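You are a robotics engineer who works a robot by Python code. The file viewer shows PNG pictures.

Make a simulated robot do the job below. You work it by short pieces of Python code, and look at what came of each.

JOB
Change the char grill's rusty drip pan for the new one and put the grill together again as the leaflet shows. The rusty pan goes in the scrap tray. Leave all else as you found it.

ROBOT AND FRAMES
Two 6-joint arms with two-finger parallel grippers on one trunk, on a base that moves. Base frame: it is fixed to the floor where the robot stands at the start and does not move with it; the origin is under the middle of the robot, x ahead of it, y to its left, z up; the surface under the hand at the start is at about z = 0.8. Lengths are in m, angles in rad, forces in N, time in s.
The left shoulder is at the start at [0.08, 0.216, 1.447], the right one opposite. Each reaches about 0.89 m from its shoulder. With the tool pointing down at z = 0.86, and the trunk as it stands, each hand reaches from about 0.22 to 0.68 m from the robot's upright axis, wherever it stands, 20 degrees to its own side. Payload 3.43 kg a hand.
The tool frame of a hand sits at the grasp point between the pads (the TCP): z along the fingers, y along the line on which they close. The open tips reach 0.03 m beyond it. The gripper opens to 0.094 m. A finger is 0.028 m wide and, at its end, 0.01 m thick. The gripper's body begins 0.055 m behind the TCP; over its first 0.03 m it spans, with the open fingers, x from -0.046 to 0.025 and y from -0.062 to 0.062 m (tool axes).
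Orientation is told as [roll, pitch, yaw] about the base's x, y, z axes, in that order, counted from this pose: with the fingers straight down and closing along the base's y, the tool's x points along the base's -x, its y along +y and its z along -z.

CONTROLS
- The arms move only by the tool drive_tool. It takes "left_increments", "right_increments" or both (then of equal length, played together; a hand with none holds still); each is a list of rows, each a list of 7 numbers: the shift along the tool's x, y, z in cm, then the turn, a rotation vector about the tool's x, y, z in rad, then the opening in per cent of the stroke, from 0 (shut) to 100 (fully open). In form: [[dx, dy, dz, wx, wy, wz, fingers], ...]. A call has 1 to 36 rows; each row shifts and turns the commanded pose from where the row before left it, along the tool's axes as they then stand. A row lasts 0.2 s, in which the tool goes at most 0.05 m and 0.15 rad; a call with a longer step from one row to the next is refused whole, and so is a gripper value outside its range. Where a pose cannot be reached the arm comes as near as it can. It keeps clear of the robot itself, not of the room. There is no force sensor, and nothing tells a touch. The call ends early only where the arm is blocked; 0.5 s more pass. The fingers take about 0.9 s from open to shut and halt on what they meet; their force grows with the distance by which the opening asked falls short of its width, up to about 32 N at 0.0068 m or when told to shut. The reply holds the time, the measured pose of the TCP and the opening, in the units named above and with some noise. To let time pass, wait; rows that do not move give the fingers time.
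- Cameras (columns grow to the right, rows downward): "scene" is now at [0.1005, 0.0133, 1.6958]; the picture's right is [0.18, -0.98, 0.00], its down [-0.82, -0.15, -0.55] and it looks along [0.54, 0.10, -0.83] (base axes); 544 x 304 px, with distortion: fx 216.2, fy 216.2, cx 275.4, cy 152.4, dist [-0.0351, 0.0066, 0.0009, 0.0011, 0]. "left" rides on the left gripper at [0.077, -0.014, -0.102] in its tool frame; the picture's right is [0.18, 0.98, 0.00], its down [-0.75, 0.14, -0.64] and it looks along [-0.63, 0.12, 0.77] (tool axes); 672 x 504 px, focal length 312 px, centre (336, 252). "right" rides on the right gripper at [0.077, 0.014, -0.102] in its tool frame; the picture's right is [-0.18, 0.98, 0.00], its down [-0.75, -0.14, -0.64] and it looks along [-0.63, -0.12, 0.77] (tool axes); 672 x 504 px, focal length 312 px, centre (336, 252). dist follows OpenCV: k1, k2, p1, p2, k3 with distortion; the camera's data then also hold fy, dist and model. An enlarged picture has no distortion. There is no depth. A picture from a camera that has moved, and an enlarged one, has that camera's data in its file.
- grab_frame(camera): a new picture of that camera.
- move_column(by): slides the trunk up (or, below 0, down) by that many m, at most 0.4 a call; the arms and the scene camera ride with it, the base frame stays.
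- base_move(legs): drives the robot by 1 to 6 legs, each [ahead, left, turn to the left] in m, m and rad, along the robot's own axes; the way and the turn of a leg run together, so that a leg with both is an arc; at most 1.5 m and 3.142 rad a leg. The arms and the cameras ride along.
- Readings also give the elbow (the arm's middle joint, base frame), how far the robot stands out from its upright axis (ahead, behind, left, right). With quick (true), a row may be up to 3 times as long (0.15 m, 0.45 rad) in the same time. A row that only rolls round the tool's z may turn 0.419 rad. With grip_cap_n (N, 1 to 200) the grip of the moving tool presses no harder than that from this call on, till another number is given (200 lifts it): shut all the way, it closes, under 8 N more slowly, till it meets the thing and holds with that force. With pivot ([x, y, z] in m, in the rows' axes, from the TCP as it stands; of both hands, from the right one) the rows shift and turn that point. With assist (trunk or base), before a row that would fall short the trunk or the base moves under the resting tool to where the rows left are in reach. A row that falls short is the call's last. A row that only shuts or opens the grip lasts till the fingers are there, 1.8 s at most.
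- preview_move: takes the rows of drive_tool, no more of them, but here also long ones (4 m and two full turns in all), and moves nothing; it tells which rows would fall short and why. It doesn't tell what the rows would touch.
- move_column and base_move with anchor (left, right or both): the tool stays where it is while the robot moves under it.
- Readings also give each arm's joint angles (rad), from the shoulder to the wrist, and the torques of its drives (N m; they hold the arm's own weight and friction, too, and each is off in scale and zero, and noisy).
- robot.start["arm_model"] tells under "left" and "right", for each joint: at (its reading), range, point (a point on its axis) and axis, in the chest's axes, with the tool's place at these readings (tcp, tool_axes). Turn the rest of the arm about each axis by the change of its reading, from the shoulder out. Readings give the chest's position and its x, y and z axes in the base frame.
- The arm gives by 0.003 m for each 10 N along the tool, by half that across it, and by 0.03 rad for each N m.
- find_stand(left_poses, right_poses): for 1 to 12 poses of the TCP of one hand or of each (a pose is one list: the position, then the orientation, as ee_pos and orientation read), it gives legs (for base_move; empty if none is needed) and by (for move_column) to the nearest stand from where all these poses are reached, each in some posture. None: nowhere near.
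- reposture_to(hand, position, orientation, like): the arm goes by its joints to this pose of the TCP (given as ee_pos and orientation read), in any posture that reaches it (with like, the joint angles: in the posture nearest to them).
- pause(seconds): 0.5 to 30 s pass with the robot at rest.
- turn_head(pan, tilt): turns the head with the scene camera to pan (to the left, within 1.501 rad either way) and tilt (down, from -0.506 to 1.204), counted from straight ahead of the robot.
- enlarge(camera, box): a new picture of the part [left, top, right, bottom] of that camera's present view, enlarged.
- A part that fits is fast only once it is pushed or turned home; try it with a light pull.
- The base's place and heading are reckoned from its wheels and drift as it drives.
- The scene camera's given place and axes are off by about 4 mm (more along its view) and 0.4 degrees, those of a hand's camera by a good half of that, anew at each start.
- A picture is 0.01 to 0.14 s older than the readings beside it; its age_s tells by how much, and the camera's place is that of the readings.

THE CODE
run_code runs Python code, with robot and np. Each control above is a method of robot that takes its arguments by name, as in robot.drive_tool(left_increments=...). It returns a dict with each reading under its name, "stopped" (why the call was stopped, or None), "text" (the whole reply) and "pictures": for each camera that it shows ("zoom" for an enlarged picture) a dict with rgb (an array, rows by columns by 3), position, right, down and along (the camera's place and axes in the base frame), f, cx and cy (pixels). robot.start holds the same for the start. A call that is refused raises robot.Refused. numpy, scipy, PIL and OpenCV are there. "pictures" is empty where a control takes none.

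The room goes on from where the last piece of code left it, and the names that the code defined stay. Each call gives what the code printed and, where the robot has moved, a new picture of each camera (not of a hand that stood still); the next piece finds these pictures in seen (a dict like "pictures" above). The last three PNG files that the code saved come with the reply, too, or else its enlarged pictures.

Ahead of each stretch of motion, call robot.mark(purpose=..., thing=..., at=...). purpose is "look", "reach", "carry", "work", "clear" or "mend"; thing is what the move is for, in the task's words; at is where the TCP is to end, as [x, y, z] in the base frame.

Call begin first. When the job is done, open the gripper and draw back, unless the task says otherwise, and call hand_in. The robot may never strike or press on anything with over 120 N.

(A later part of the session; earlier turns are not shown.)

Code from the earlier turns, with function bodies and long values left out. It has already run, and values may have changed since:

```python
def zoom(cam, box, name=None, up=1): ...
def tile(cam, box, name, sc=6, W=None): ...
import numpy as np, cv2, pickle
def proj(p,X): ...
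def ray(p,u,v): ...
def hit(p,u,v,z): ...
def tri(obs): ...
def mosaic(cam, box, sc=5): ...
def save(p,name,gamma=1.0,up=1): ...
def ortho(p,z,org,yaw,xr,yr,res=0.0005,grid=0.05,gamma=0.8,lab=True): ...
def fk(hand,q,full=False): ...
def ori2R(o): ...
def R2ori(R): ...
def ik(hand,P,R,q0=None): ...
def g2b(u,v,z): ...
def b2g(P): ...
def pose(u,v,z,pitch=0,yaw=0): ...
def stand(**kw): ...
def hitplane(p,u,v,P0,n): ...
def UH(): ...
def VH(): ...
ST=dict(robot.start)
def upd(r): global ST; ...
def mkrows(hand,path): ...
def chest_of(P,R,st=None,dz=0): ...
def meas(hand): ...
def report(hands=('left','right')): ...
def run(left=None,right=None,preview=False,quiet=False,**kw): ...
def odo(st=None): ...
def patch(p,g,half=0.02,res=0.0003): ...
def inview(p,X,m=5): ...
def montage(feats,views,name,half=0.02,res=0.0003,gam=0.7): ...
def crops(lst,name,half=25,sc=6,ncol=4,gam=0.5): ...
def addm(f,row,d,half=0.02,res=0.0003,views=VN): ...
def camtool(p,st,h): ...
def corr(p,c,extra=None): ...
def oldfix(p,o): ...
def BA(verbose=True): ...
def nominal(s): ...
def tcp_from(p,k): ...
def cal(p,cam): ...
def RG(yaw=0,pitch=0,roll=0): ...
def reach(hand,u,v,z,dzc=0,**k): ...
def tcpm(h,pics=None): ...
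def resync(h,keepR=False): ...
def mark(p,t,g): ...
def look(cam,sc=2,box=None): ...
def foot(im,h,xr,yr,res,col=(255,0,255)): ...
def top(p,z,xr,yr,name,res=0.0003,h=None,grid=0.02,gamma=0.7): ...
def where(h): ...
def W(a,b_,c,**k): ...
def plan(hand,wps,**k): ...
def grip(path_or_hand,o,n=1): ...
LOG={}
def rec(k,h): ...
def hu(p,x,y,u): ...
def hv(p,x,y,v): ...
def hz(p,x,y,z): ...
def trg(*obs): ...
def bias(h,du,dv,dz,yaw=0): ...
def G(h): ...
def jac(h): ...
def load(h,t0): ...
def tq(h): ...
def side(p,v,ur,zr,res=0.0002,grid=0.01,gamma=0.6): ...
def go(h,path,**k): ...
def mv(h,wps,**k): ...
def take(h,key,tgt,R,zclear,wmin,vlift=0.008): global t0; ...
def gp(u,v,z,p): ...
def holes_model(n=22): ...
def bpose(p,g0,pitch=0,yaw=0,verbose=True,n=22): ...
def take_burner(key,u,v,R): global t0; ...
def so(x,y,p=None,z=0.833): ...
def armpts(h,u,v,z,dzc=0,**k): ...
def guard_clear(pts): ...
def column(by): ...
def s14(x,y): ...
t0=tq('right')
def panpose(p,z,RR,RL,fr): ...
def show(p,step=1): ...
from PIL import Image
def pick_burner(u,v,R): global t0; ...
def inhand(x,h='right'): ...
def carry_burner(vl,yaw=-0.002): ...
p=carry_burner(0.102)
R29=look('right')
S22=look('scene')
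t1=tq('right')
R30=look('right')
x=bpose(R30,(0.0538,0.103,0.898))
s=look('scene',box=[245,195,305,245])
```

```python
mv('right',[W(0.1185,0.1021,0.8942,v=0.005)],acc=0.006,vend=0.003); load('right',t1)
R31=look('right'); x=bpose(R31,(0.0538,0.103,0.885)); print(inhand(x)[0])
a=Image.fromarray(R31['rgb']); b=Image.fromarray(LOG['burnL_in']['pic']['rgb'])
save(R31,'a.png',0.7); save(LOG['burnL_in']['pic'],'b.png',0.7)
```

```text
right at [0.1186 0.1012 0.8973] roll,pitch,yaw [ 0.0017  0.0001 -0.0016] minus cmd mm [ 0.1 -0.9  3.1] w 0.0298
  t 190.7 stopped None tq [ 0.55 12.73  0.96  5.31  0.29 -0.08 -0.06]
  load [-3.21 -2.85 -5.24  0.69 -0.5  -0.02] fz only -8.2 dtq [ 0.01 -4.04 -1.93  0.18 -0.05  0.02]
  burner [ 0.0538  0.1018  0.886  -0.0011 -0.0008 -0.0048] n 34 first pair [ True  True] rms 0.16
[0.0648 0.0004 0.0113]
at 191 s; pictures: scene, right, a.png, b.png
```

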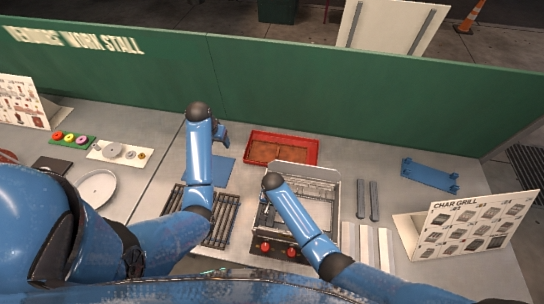

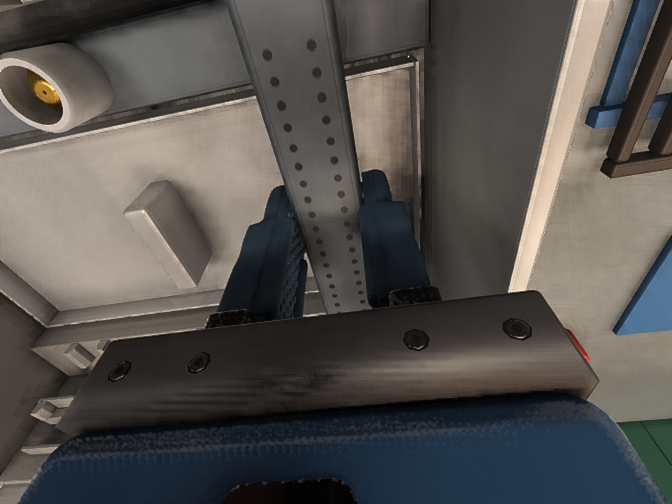

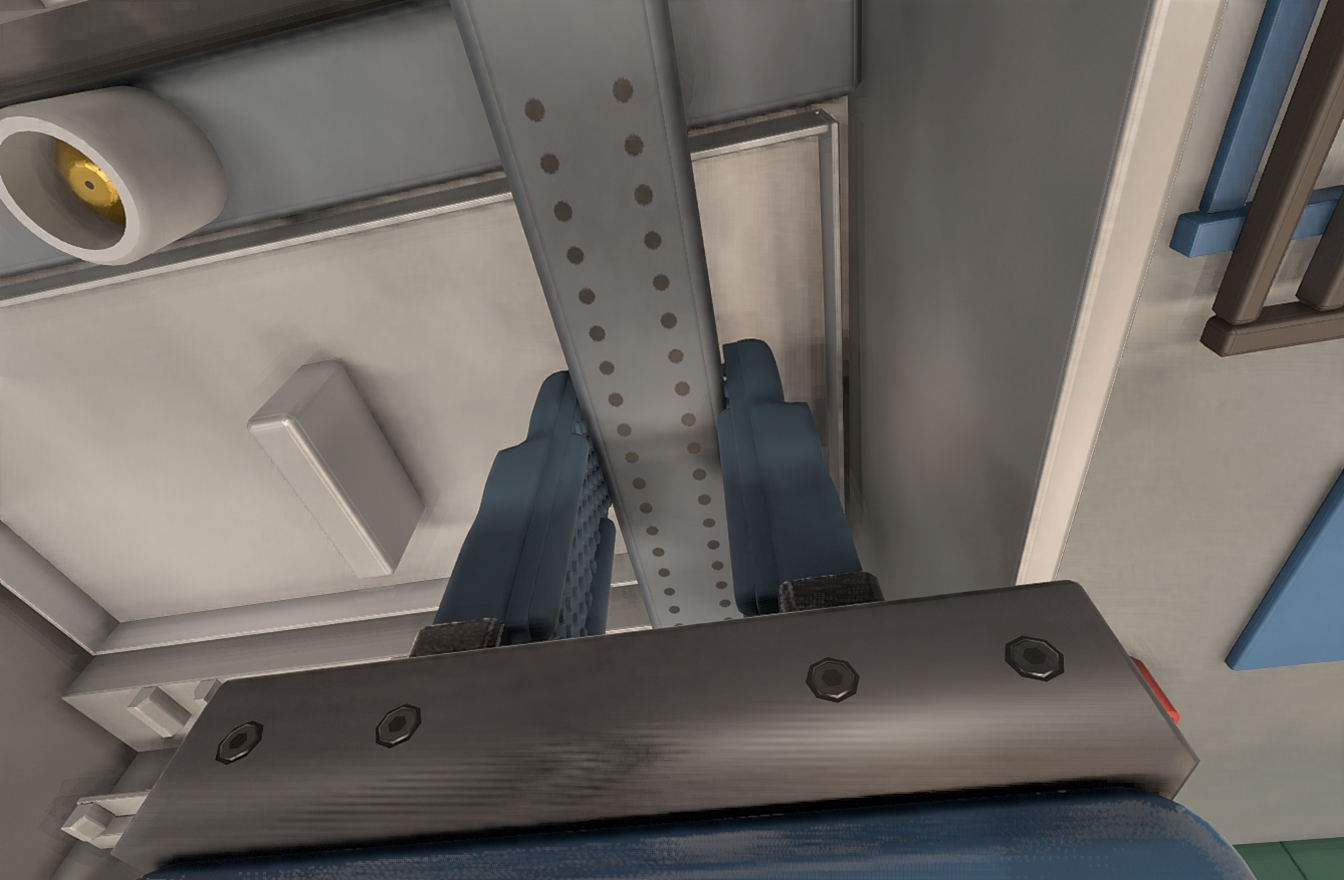

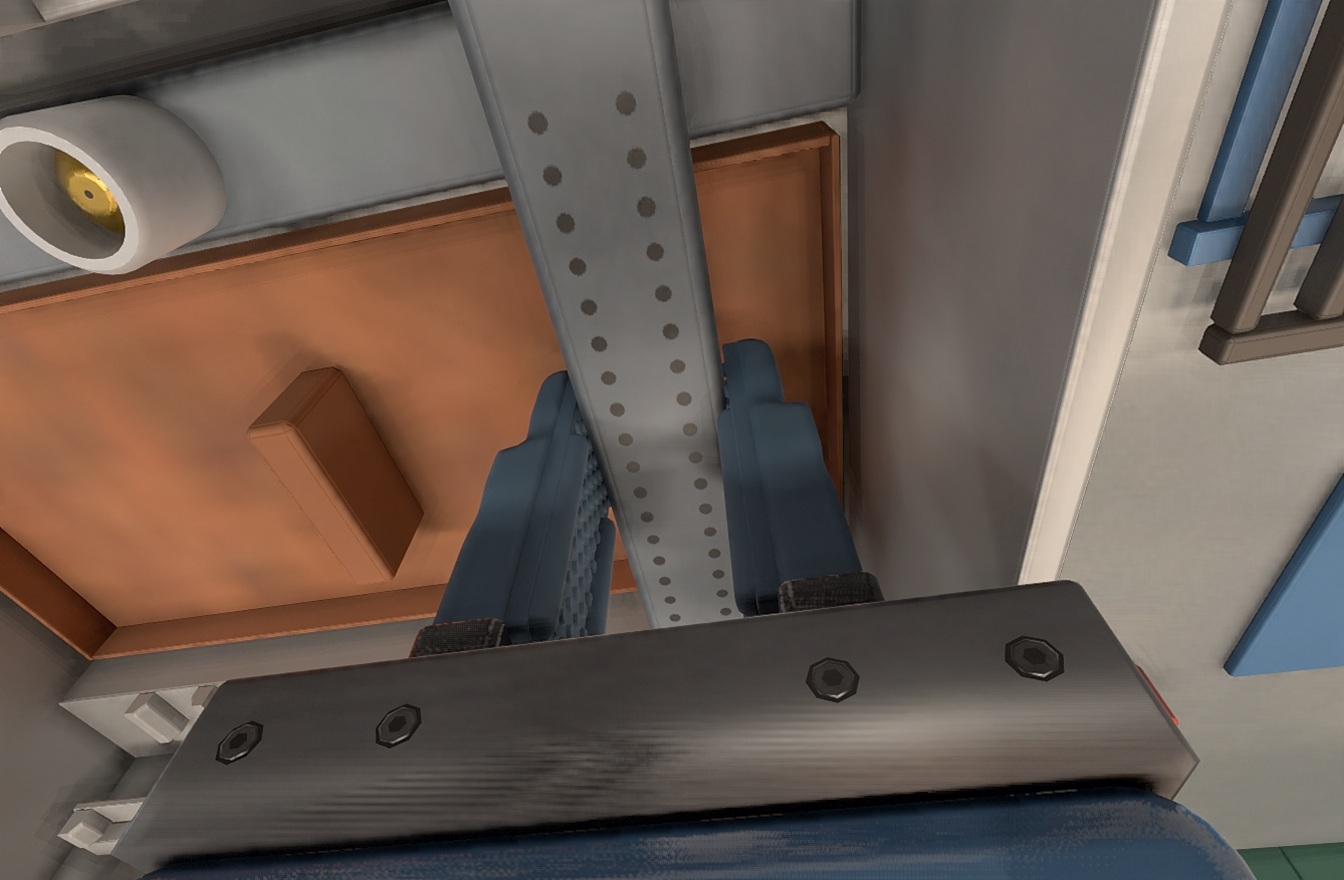

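```python
def release_and_fetch_burner(u,v,name):
    g=G('right')
    mark('clear','burner',(g[0],g[1],0.99))
    go('right',grip('right',46,1))
    xs=bpose(look('right'),(0.0538,g[1],0.885))
    p=plan('right',[W(g[0],g[1],0.92,v=0.02,b=0.01),W(g[0]+0.004,g[1],0.997,b=0.03),W(0.14,-0.245,0.997,R=RG(-0.002,0.002),b=0.04),W(u,v,0.90,b=0.025),W(u,v,0.865,v=0.02,b=0),W(u,v,0.838,v=0.012)])
    r=run(right=p,preview=True)
    if 'every row' not in r['text']: return
    mark('reach',name,(u,v,0.839))
    go('right',p)
    return xs,bpose(look('right'),(u-0.064,v,0.828))
xs,x=release_and_fetch_burner(0.2445,-0.2789,'middle burner')
S23=look('scene'); save(S23,'a.png',0.8)
```

```text
right at [0.1185 0.1016 0.8942] roll,pitch,yaw [ 0.0007 -0.0005 -0.001 ] minus cmd mm [-0.  -0.5  0. ] w 0.0438
  t 191.5 stopped None tq [ 0.55 14.67  1.09  5.57  0.09 -0.02 -0.1 ]
  burner [ 0.0545  0.1016  0.8849 -0.     -0.0026 -0.0038] n 34 first pair [ True  True] rms 0.16
20 rows: every row is in reach
right at [ 0.2456 -0.2778  0.8379] roll,pitch,yaw [ 0.0014  0.0008 -0.001 ] minus cmd mm [ 1.1  1.1 -0.1] w 0.0438
  t 195.9 stopped None tq [ 1.05 16.63  0.89  5.52  0.03 -0.11  0.01]
  burner [ 0.1813 -0.2781  0.8269  0.0014  0.0028 -0.0035] n 31 first pair [ True  True] rms 0.18
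at 196 s; pictures: scene, right, a.png
```

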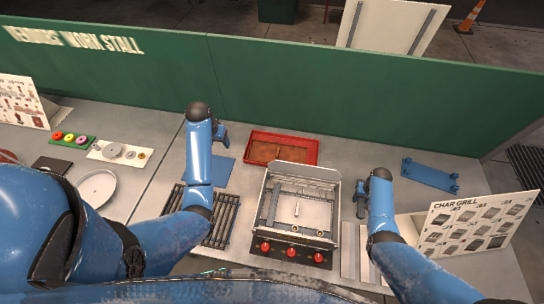

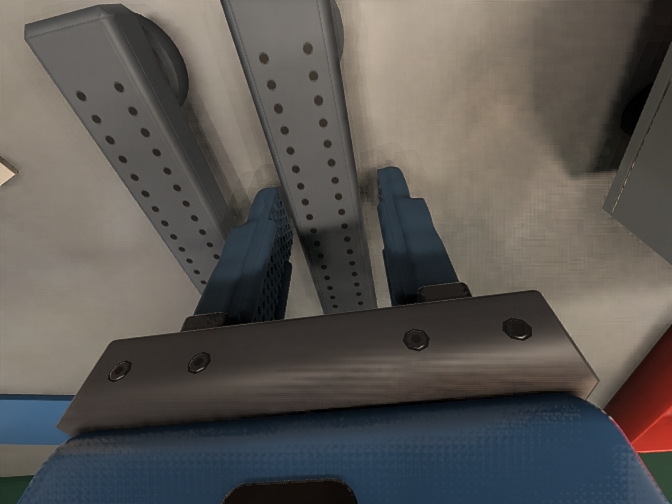

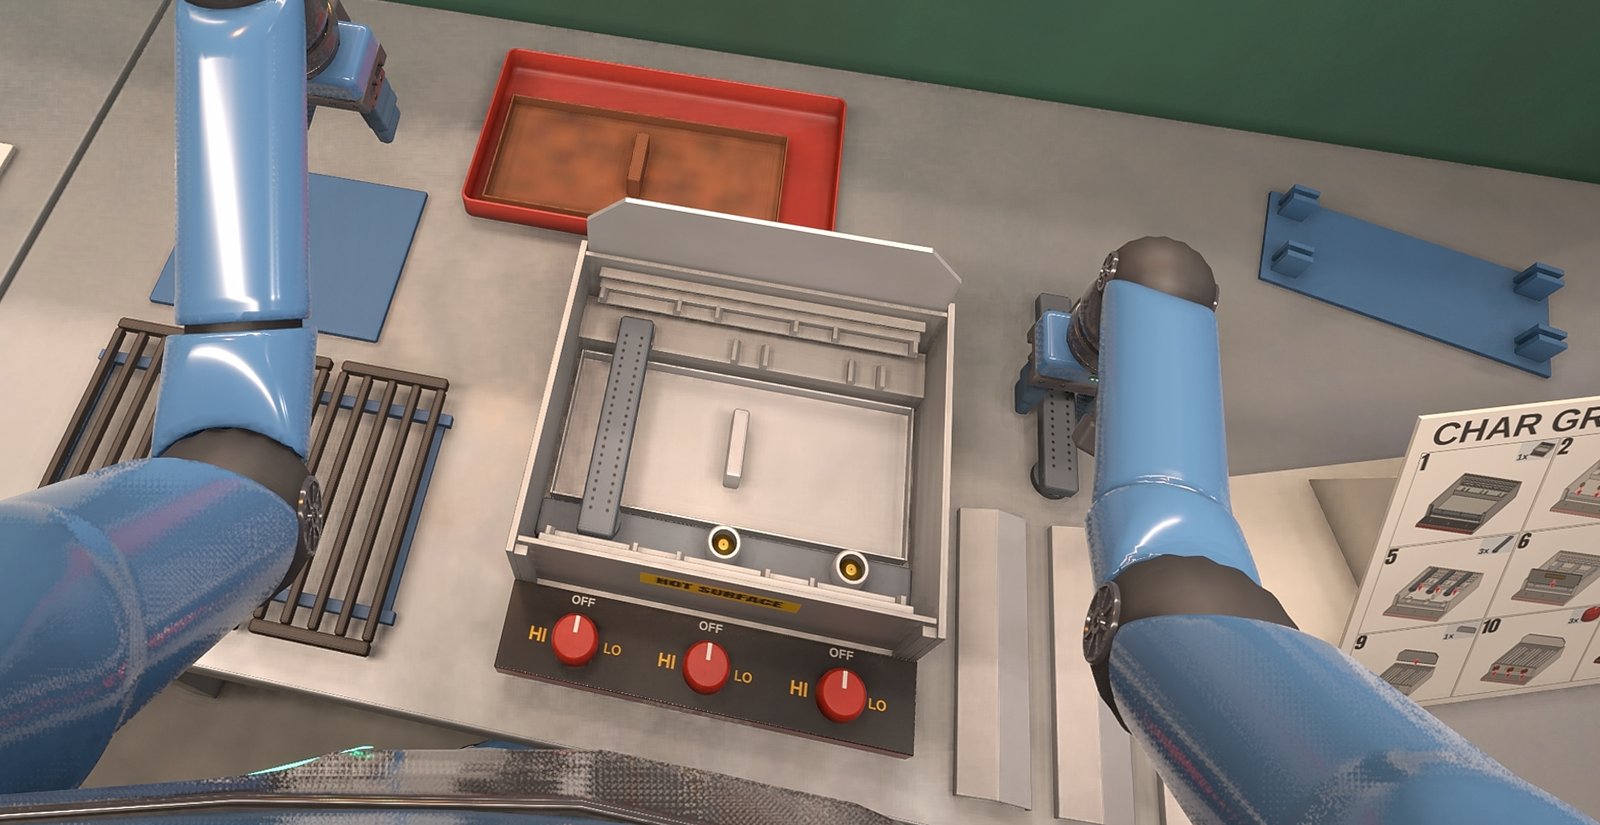

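```python
def fit_burner(name,tx):
    """grip, check, carry to 13 mm over the seat; tx = seated (u,v,z,yaw) of the first hole pair"""
    global t0,t1
    t0=tq('right'); g=G('right')
    go('right',grip('right',0,2))
    x=bpose(look('right'),(g[0]-0.064,g[1],0.828)); d=inhand(x)[0]; print('in hand',d)
    if not(0.028<ST['right_width']<0.032 and abs(x[4])<0.01): return None
    u=tx[0]+d[0]; v=tx[1]-0.0005; z=tx[2]+0.0113
    mark('carry',name,(u,v,z))
    p=plan('right',[W(g[0],g[1],g[2]+0.008,v=0.005,b=0),W(g[0],g[1],0.89,v=0.025,b=0.025),W(0.128,-0.25,0.997,b=0.035),W(u+0.0025,v,0.997,R=RG(-0.002,0,0),b=0.025),
        W(u+0.0025,v,0.955,v=0.022,b=0),W(u+0.0025,v,0.926,v=0.014,b=0.004),W(u,v,0.913,v=0.007,b=0.002),W(u,v,0.9095,v=0.004)],acc=0.01,vend=0.003)
    r=run(right=p,preview=True)
    if 'every row' not in r['text']: return None
    go('right',p); t1=tq('right'); load('right',t0)
    pic=look('right'); x=bpose(pic,(tx[0],tx[1],0.898)); save(pic,'a.png',0.7)
    print('off mm',np.round((x[:2]-tx[:2])*1000,1),'yaw',round(x[5]-tx[3],4),'in hand',inhand(x)[0])
    return x
x=fit_burner('middle burner',np.array([0.054,0.0003,0.885,-0.003]))
```

```text
right at [ 0.2454 -0.2779  0.8377] roll,pitch,yaw [ 0.0011  0.0005 -0.001 ] minus cmd mm [ 0.9  1.  -0.3] w 0.0298
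  t 196.8 stopped None tq [ 0.61 15.5   1.15  5.02  0.03 -0.14 -0.05]
  burner [ 0.1815 -0.277   0.8269  0.0007  0.0025 -0.0037] n 29 first pair [ True  True] rms 0.15
in hand [0.0639 0.0008 0.0108]
22 rows: every row is in reach
right at [0.1178 0.0005 0.9101] roll,pitch,yaw [-0.0011  0.002  -0.    ] minus cmd mm [-0.   0.7  0.6] w 0.0298
  t 201.5 stopped None tq [ 0.28 12.42  0.36  6.84  0.04  0.02 -0.09]
  load [-14.83  -6.61   4.9    1.42  -3.15   0.09] fz only -4.8 dtq [-0.77 -4.21  1.32  0.01  0.13 -0.1 ]
  burner [ 0.0547  0.0014  0.8991  0.0005  0.0034 -0.0026] n 33 first pair [ True  True] rms 0.19
off mm [0.7 1.1] yaw 0.0004 in hand [0.0631 0.0009 0.0111]
at 202 s; pictures: scene, right, a.png
```

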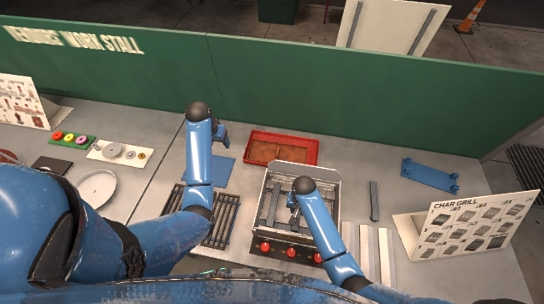

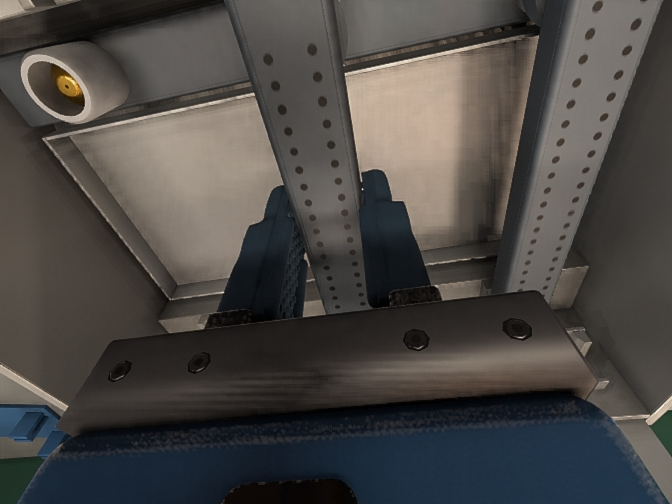

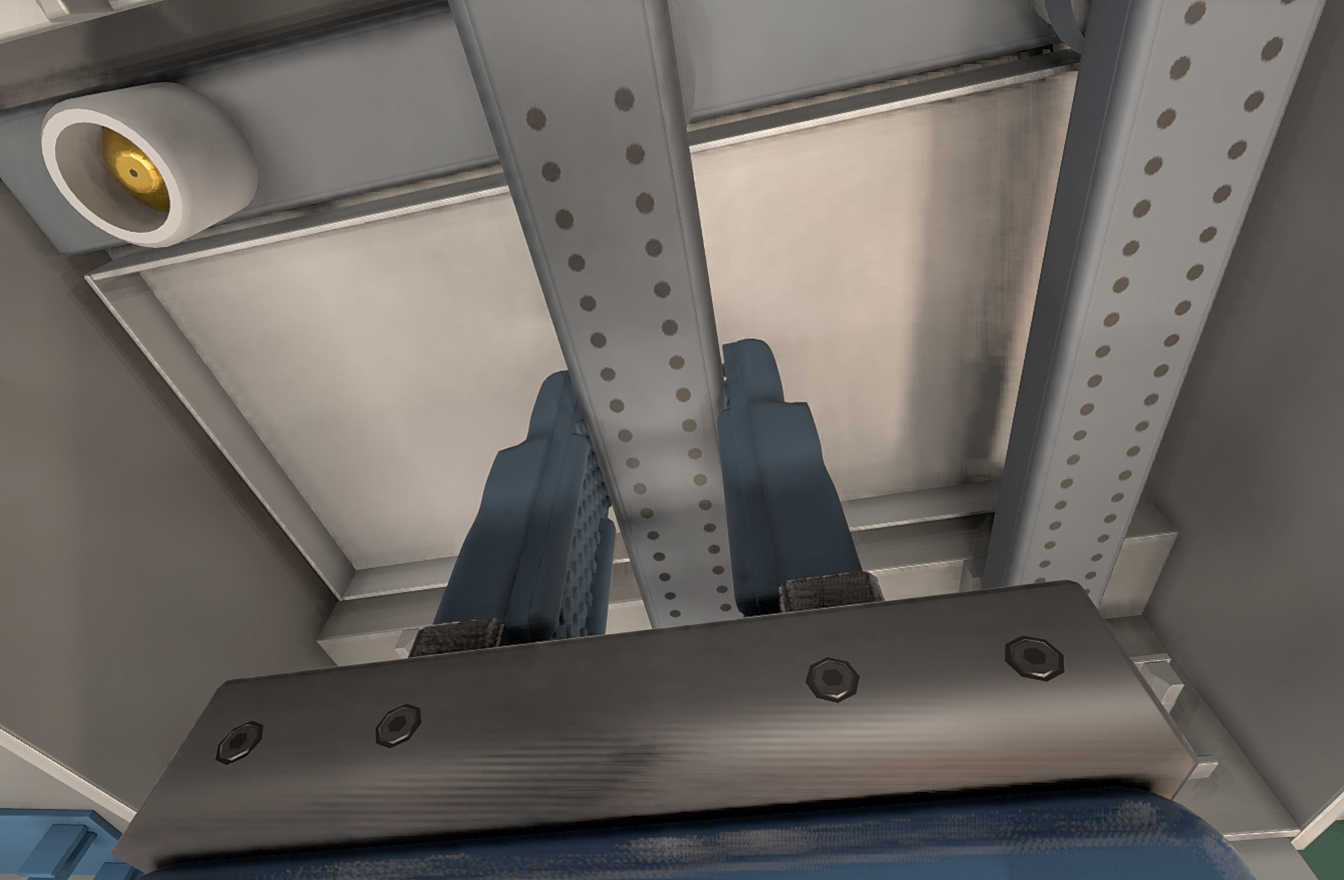

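```python
def seat_burner(x,tx):
    g=G('right'); d=(tx[:2]-x[:2])*0.7
    mv('right',[W(g[0]+d[0],g[1]+d[1],g[2]-0.003,v=0.003,b=0.001),W(g[0]+d[0],g[1]+d[1],0.8940,v=0.005)],acc=0.006,vend=0.003); load('right',t1)
    pic=look('right'); x=bpose(pic,(tx[0],tx[1],0.885)); print(inhand(x)[0]); save(pic,'a.png',0.7); return x
x=seat_burner(x,np.array([0.054,0.0003,0.885,-0.003])); save(LOG['burnM_in']['pic'],'b.png',0.7)
```

```text
right at [ 0.1186 -0.0011  0.8965] roll,pitch,yaw [-0.0007 -0.0022 -0.0005] minus cmd mm [ 1.3 -0.1  2.5] w 0.0298
  t 202.7 stopped None tq [ 0.87 11.34  0.87  5.    0.23 -0.23 -0.17]
  load [ 3.46 -0.05 -5.35  0.05  1.02  0.08] fz only -4.1 dtq [ 0.59 -1.08 -1.84  0.19 -0.25 -0.08]
  burner [ 0.0549 -0.0009  0.8845 -0.0008 -0.0026 -0.0026] n 33 first pair [ True  True] rms 0.17
[0.0638 0.0002 0.0119]
at 203 s; pictures: scene, right, a.png, b.png
```

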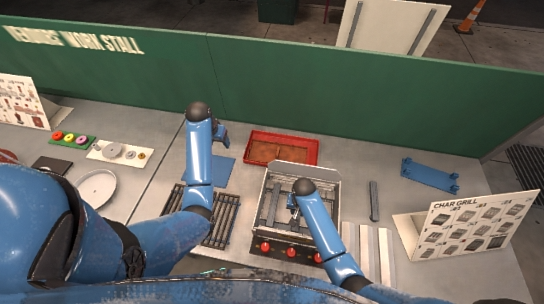

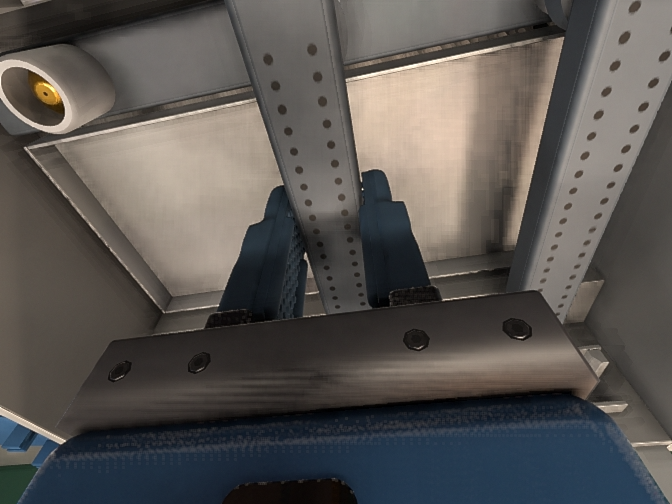

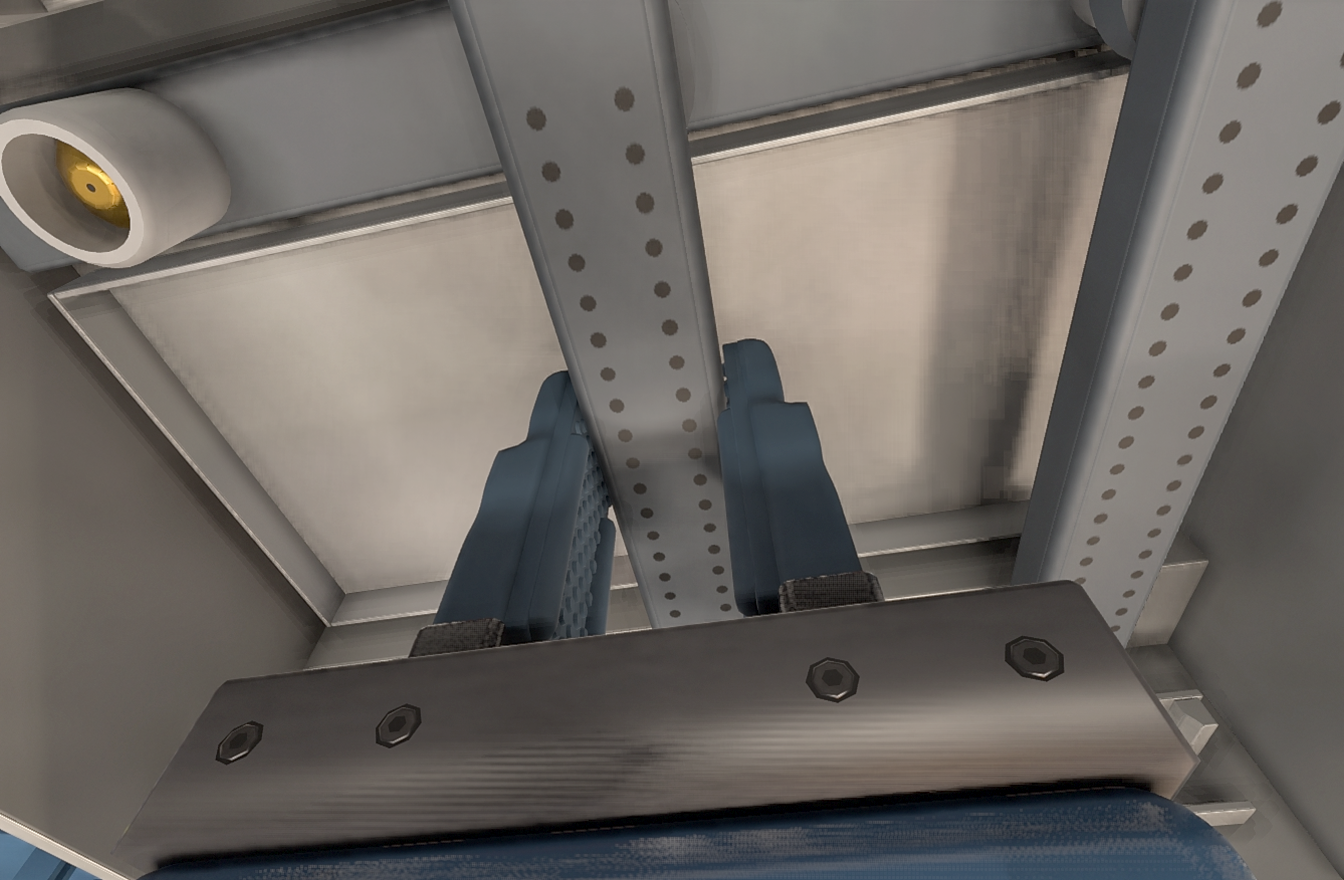

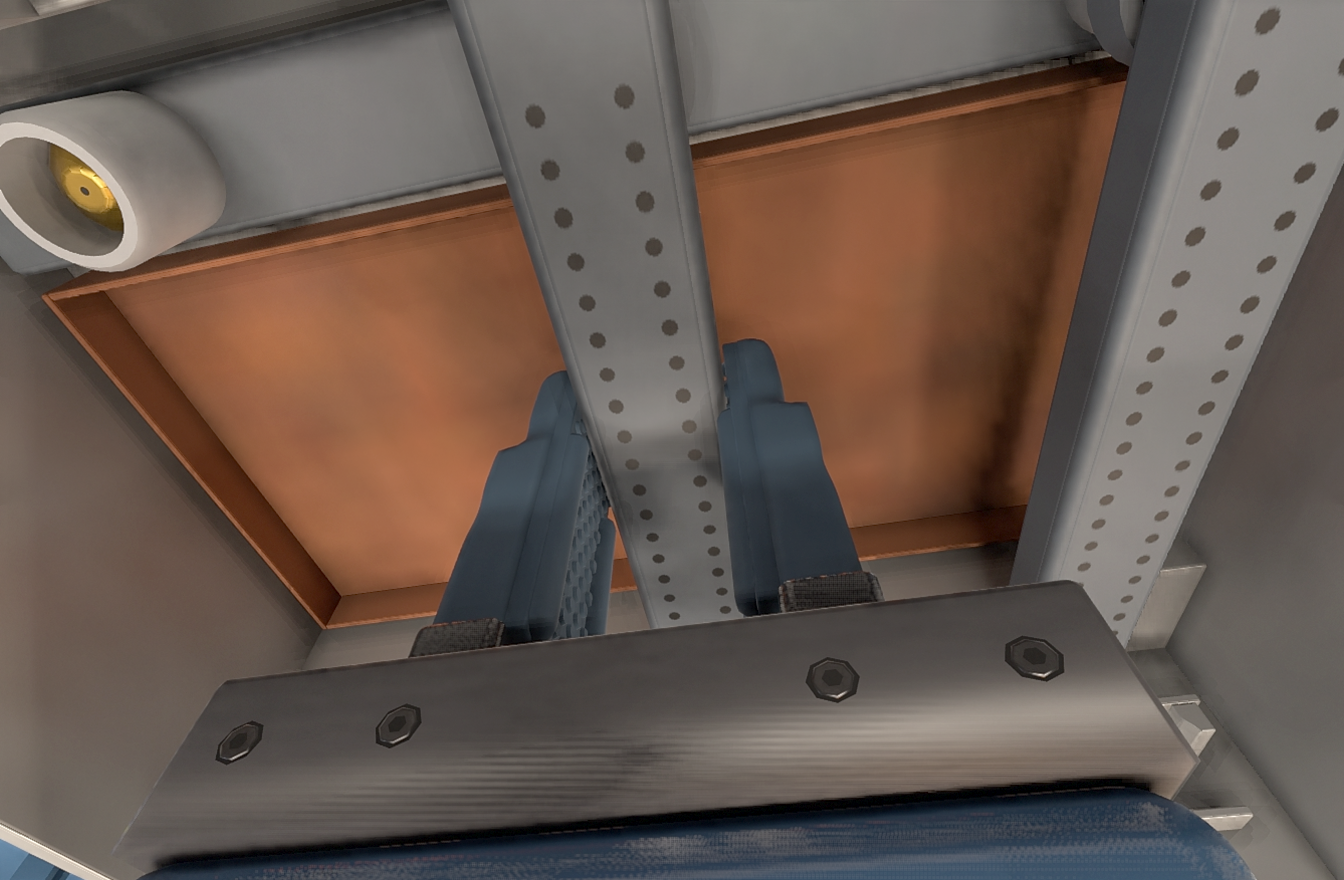

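```python
xs,x=release_and_fetch_burner(0.2435,-0.3405,'right burner')
S24=look('scene'); save(S24,'a.png',0.8)
```

```text
right at [ 0.1179 -0.0002  0.8956] roll,pitch,yaw [-0.0003 -0.0011 -0.0012] minus cmd mm [0.5 0.7 1.6] w 0.0438
  t 203.7 stopped None tq [ 0.26 11.21  0.87  6.28  0.13 -0.01 -0.05]
  burner [ 0.054   0.0003  0.8861  0.0004 -0.0009 -0.0039] n 34 first pair [ True  True] rms 0.16
18 rows: every row is in reach
right at [ 0.2446 -0.34    0.8395] roll,pitch,yaw [-0.0005 -0.0004 -0.0006] minus cmd mm [1.1 0.5 1.5] w 0.0438
  t 207.7 stopped None tq [ 0.82 17.55  1.12  5.48  0.08  0.   -0.05]
  burner [ 0.1796 -0.3416  0.8269 -0.0004  0.0006  0.0024] n 32 first pair [ True  True] rms 0.14
at 208 s; pictures: scene, right, a.png
```

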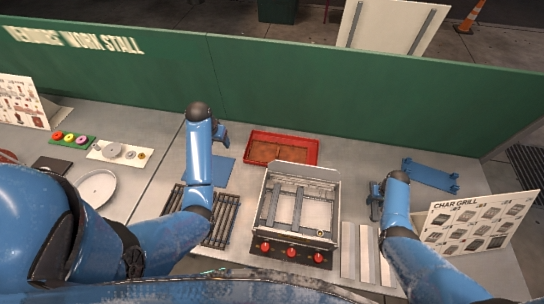

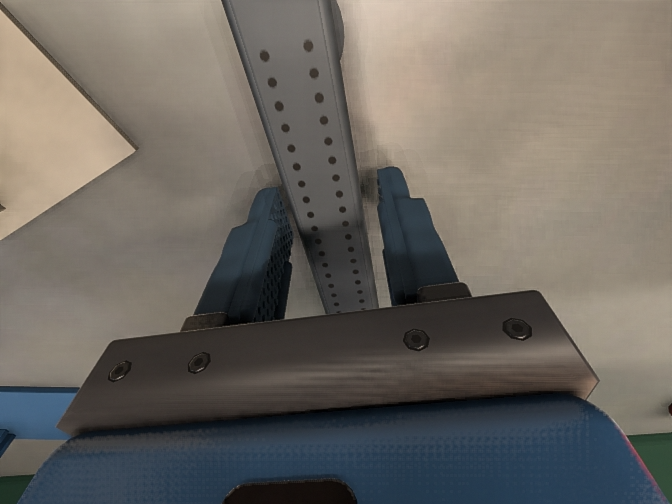

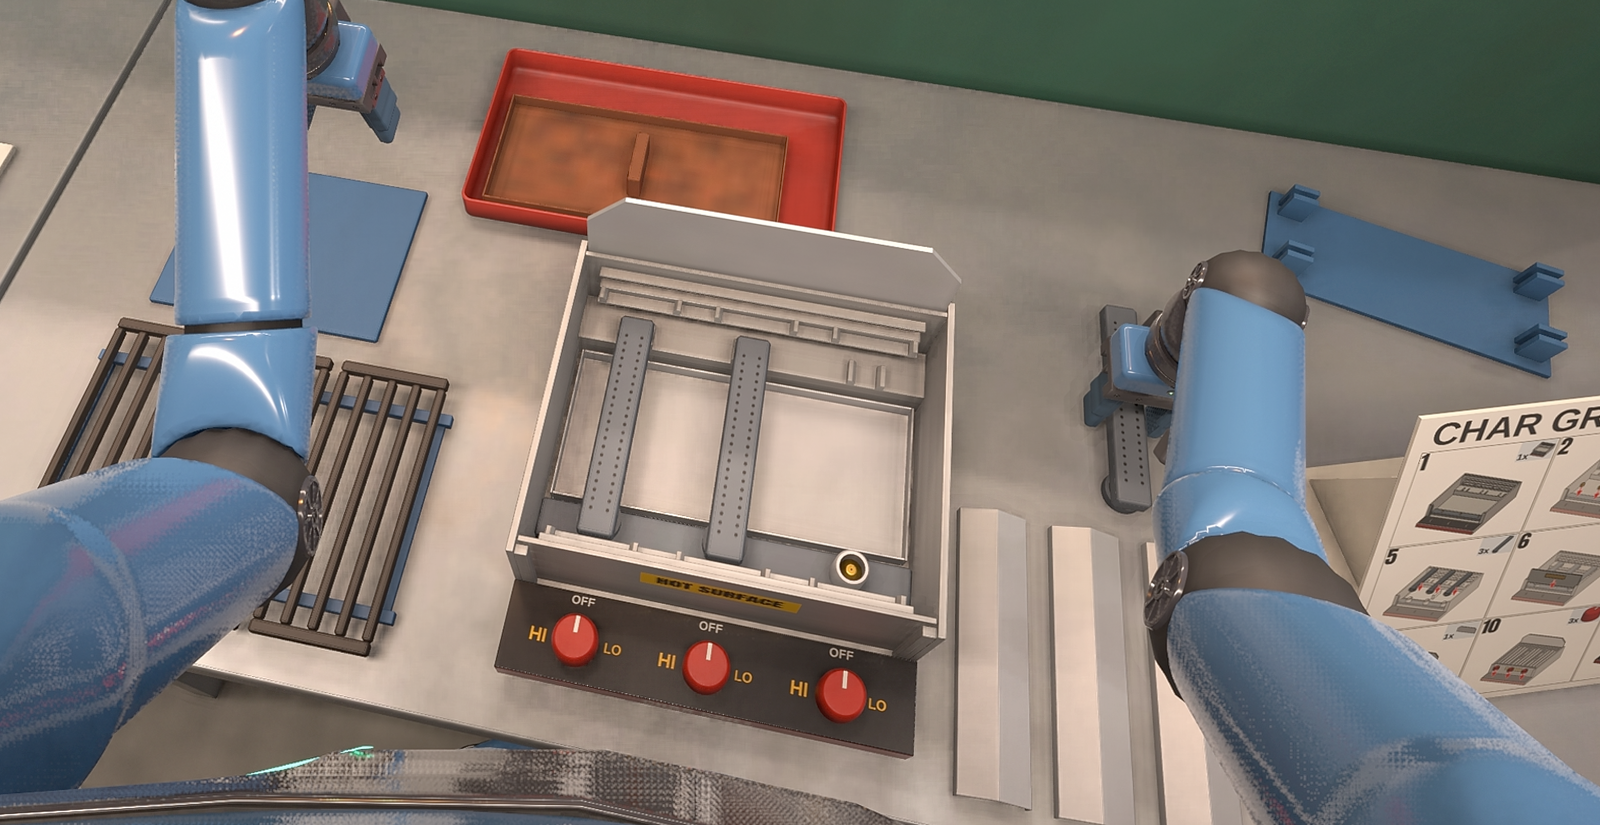

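```python
TXR=np.array([0.054,-0.1015,0.885,-0.004])
x=fit_burner('right burner',TXR)
```

```text
right at [ 0.2447 -0.3402  0.84  ] roll,pitch,yaw [ 0.001  -0.0005 -0.0005] minus cmd mm [1.2 0.3 2. ] w 0.0296
  t 208.6 stopped None tq [ 0.94 15.5   0.57  4.23 -0.15 -0.28 -0.1 ]
  burner [ 0.1797 -0.3409  0.827   0.      0.0021 -0.0009] n 32 first pair [ True  True] rms 0.19
in hand [ 0.0651 -0.0007  0.0129]
20 rows: every row is in reach
right at [ 0.1185 -0.1017  0.9111] roll,pitch,yaw [ 0.      0.0007 -0.0015] minus cmd mm [-0.6  0.3  1.6] w 0.0296
  t 213.0 stopped None tq [ 0.59  9.92  1.28  7.14  0.07 -0.05 -0.09]
  load [-25.08  -6.2    6.82   1.24  -5.1    0.04] fz only -9.5 dtq [-0.23 -7.63  1.66 -0.01 -0.05 -0.04]
  burner [ 0.0532 -0.1008  0.8984 -0.0004  0.0039 -0.0028] n 36 first pair [ True  True] rms 0.22
off mm [-0.8  0.7] yaw 0.0012 in hand [0.0653 0.0008 0.0128]
at 213 s; pictures: scene, right, a.png
```

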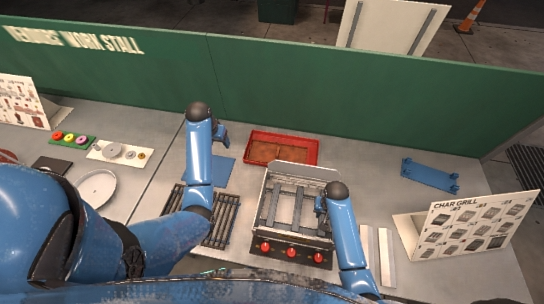

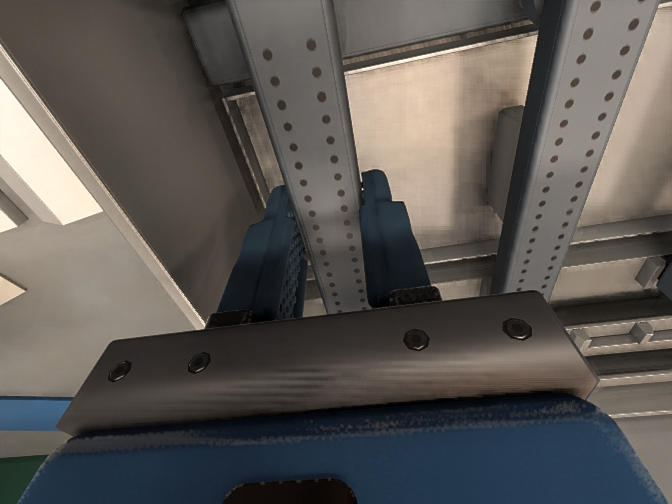

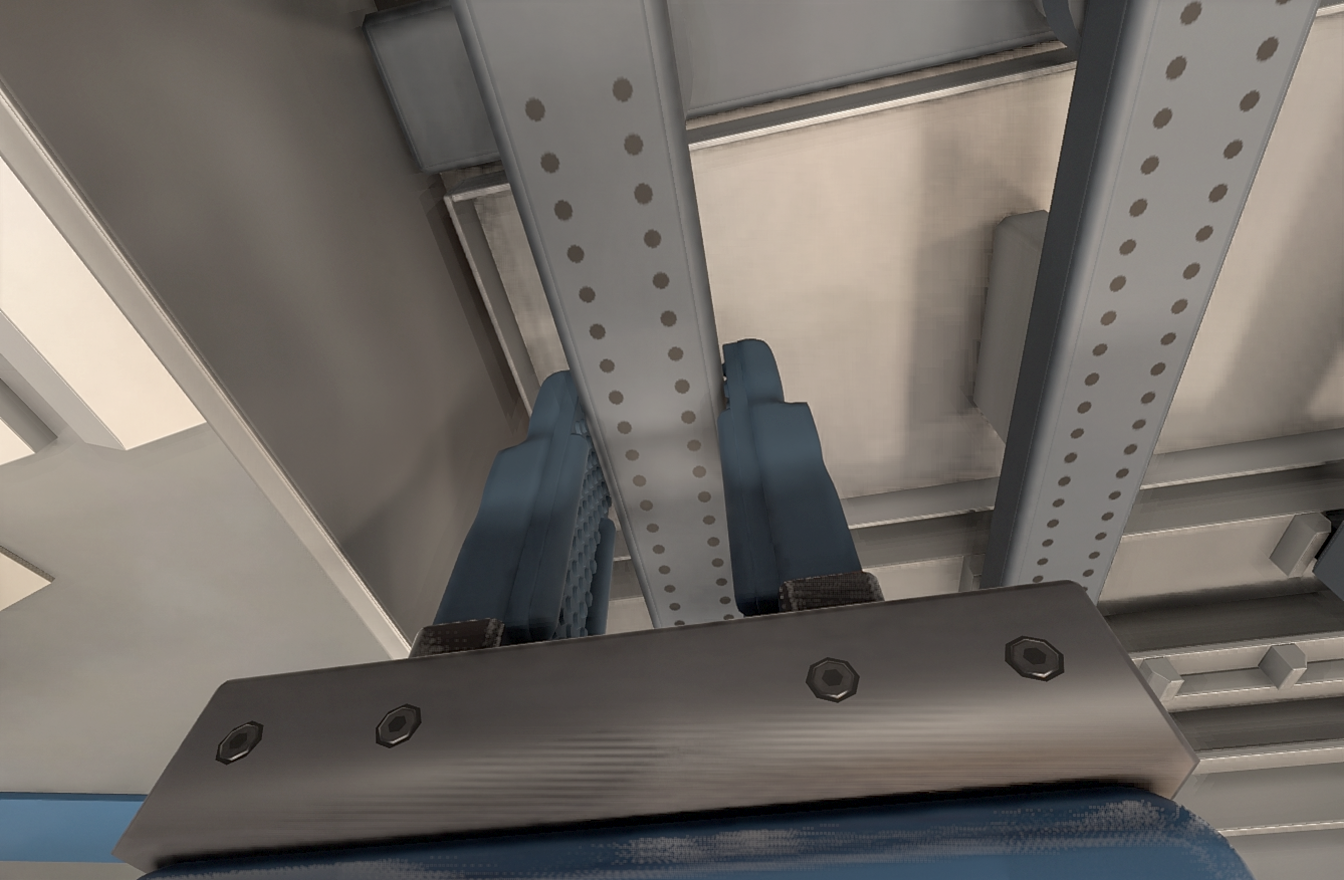

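```python
xx=x.copy(); xx[0]=0.0538
x=seat_burner(xx,TXR); save(LOG['burnR_in']['pic'],'b.png',0.7)
```

```text
right at [ 0.1201 -0.1026  0.8979] roll,pitch,yaw [ 0.0012 -0.0009 -0.0006] minus cmd mm [ 0.9 -0.1  3.9] w 0.0296
  t 214.2 stopped None tq [ 0.28  7.35  0.89  4.79  0.17 -0.34 -0.1 ]
  load [-0.48  0.79 -6.45 -0.14  0.21  0.01] fz only -7.5 dtq [-0.31 -2.57 -2.35  0.1  -0.29 -0.01]
  burner [ 0.056  -0.1021  0.8858  0.0001  0.0012 -0.0013] n 36 first pair [ True  True] rms 0.22
[0.0641 0.0004 0.0121]
at 214 s; pictures: scene, right, a.png, b.png
```

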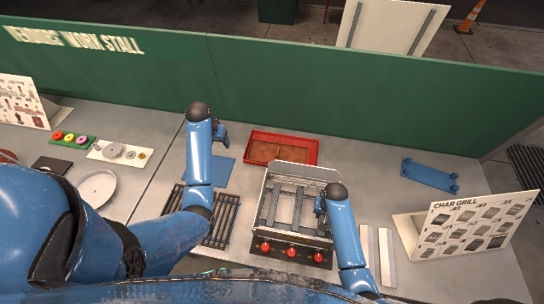

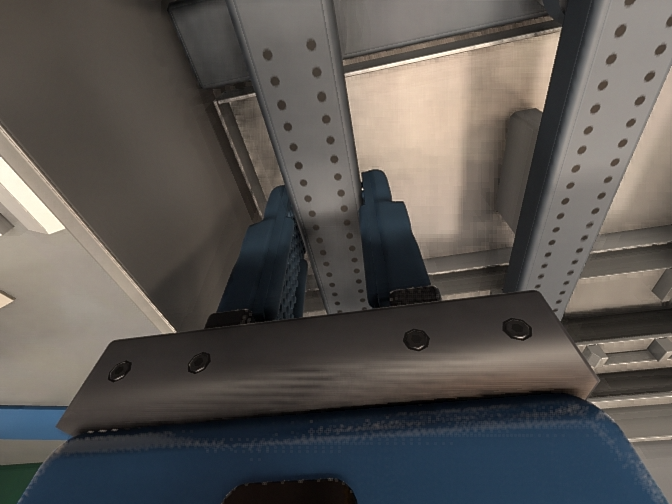

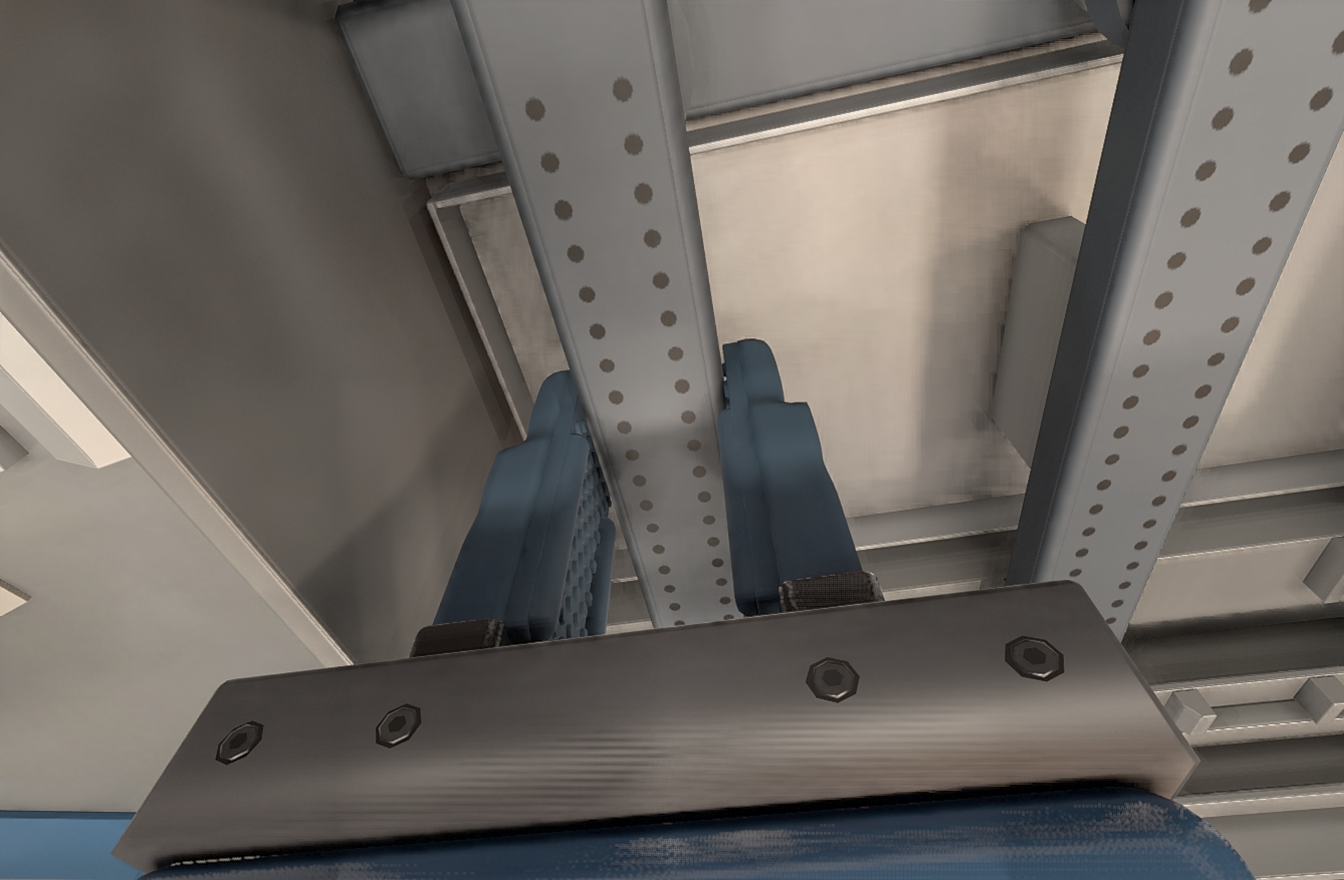

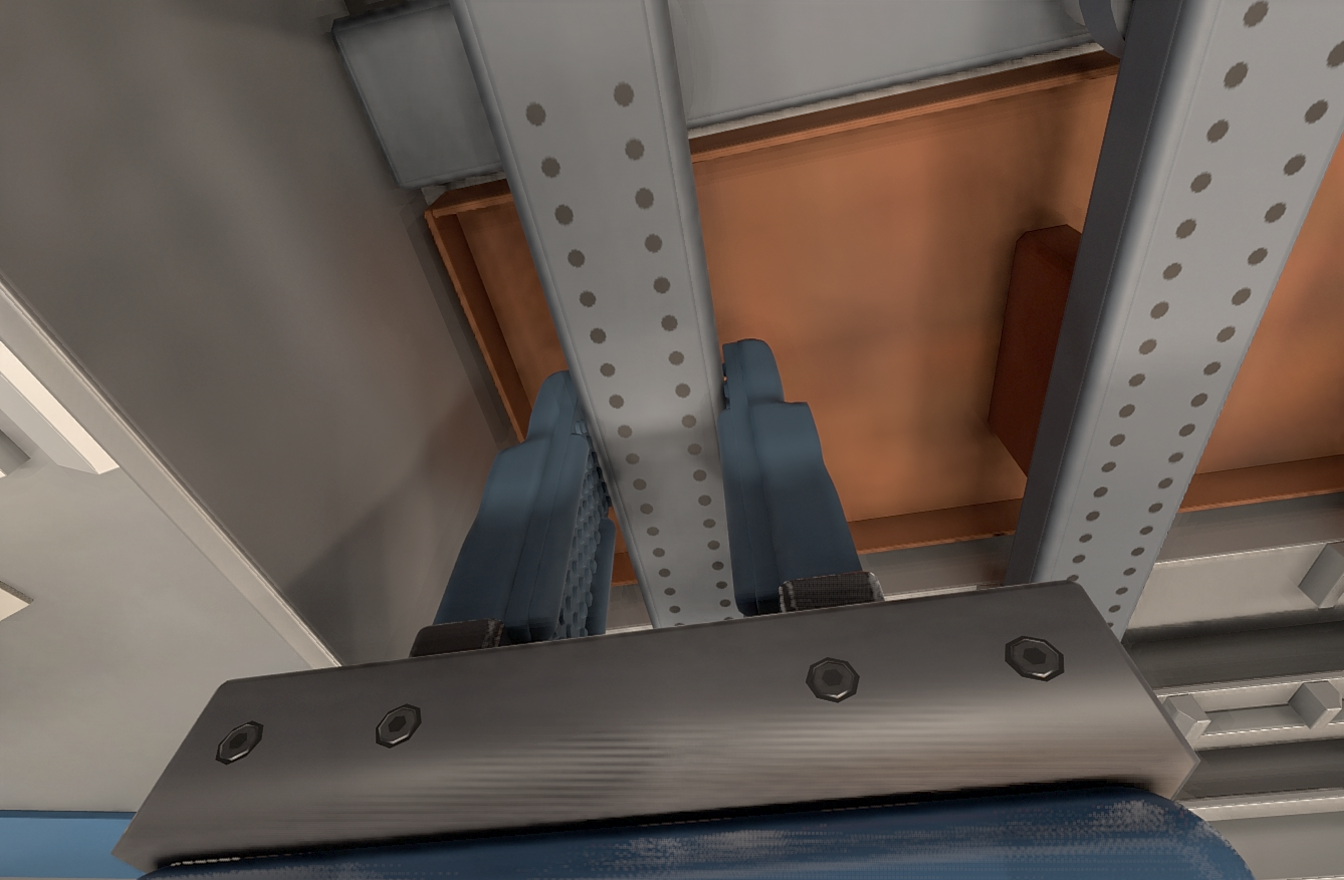

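```python
g=G('right')
mark('clear','right burner',(g[0],g[1],0.99))
go('right',grip('right',46,1))
xs=bpose(look('right'),(0.0545,g[1],0.885))
p=plan('right',[W(g[0],g[1],0.92,v=0.02,b=0.01),W(g[0]-0.003,g[1]-0.002,0.995,b=0.025),W(0.035,-0.228,0.99,R=RG(0,0),o=68,b=0.03),W(0.0245,-0.2268,0.90,b=0.01),W(0.0245,-0.2268,0.866,v=0.02)])
show(p); r=run(right=p,preview=True)
if 'every row' in r['text']:
    mark('reach','left heat tent',(0.0245,-0.2268,0.8315)); go('right',p)
    R32=look('right'); top(R32,0.8125,(-0.10,0.16),(-0.34,-0.15),'a.png',res=0.0003,h='right')
    S25=look('scene'); save(S25,'b.png',0.8)
```

```text
right at [ 0.1198 -0.1031  0.8963] roll,pitch,yaw [-0.0005  0.0004 -0.0018] minus cmd mm [ 0.6 -0.6  2.3] w 0.0438
  t 215.0 stopped None tq [0.57 8.84 1.21 5.84 0.02 0.02 0.01]
  burner [ 0.0557 -0.1027  0.886  -0.0002 -0.0006 -0.0035] n 34 first pair [ True  True] rms 0.15
[ 0.1192 -0.1025  0.9098] [ 0.     0.    -0.002] 46
[ 0.1188 -0.1028  0.93  ] [ 0.     0.    -0.002] 46
[ 0.1175 -0.1037  0.9636] [ 0.     0.    -0.002] 46
[ 0.1095 -0.1149  0.9924] [ 0.     0.    -0.002] 68
[ 0.0877 -0.148   0.9932] [ 0.     0.    -0.001] 68
[ 0.0647 -0.1828  0.9918] [ 0.     0.    -0.001] 68
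[ 0.0429 -0.2155  0.9879] [ 0.  0. -0.] 68
[ 0.0316 -0.2276  0.9608] [ 0.  0. -0.] 68
[ 0.0271 -0.2271  0.9222] [ 0.  0. -0.] 68
[ 0.0247 -0.2268  0.8976] [ 0.  0. -0.] 68
[ 0.0245 -0.2268  0.8791] [ 0.  0. -0.] 68
[ 0.0245 -0.2268  0.866 ] [ 0.  0. -0.] 68
12 rows: every row is in reach
right at [ 0.025  -0.2255  0.8654] roll,pitch,yaw [ 0.0029 -0.0035 -0.0025] minus cmd mm [ 0.5  1.3 -0.6] w 0.0637
  t 217.9 stopped None tq [ 0.52  3.42  0.93  5.91  0.03 -0.15 -0.08]
at 218 s; pictures: scene, right, a.png, b.png
```

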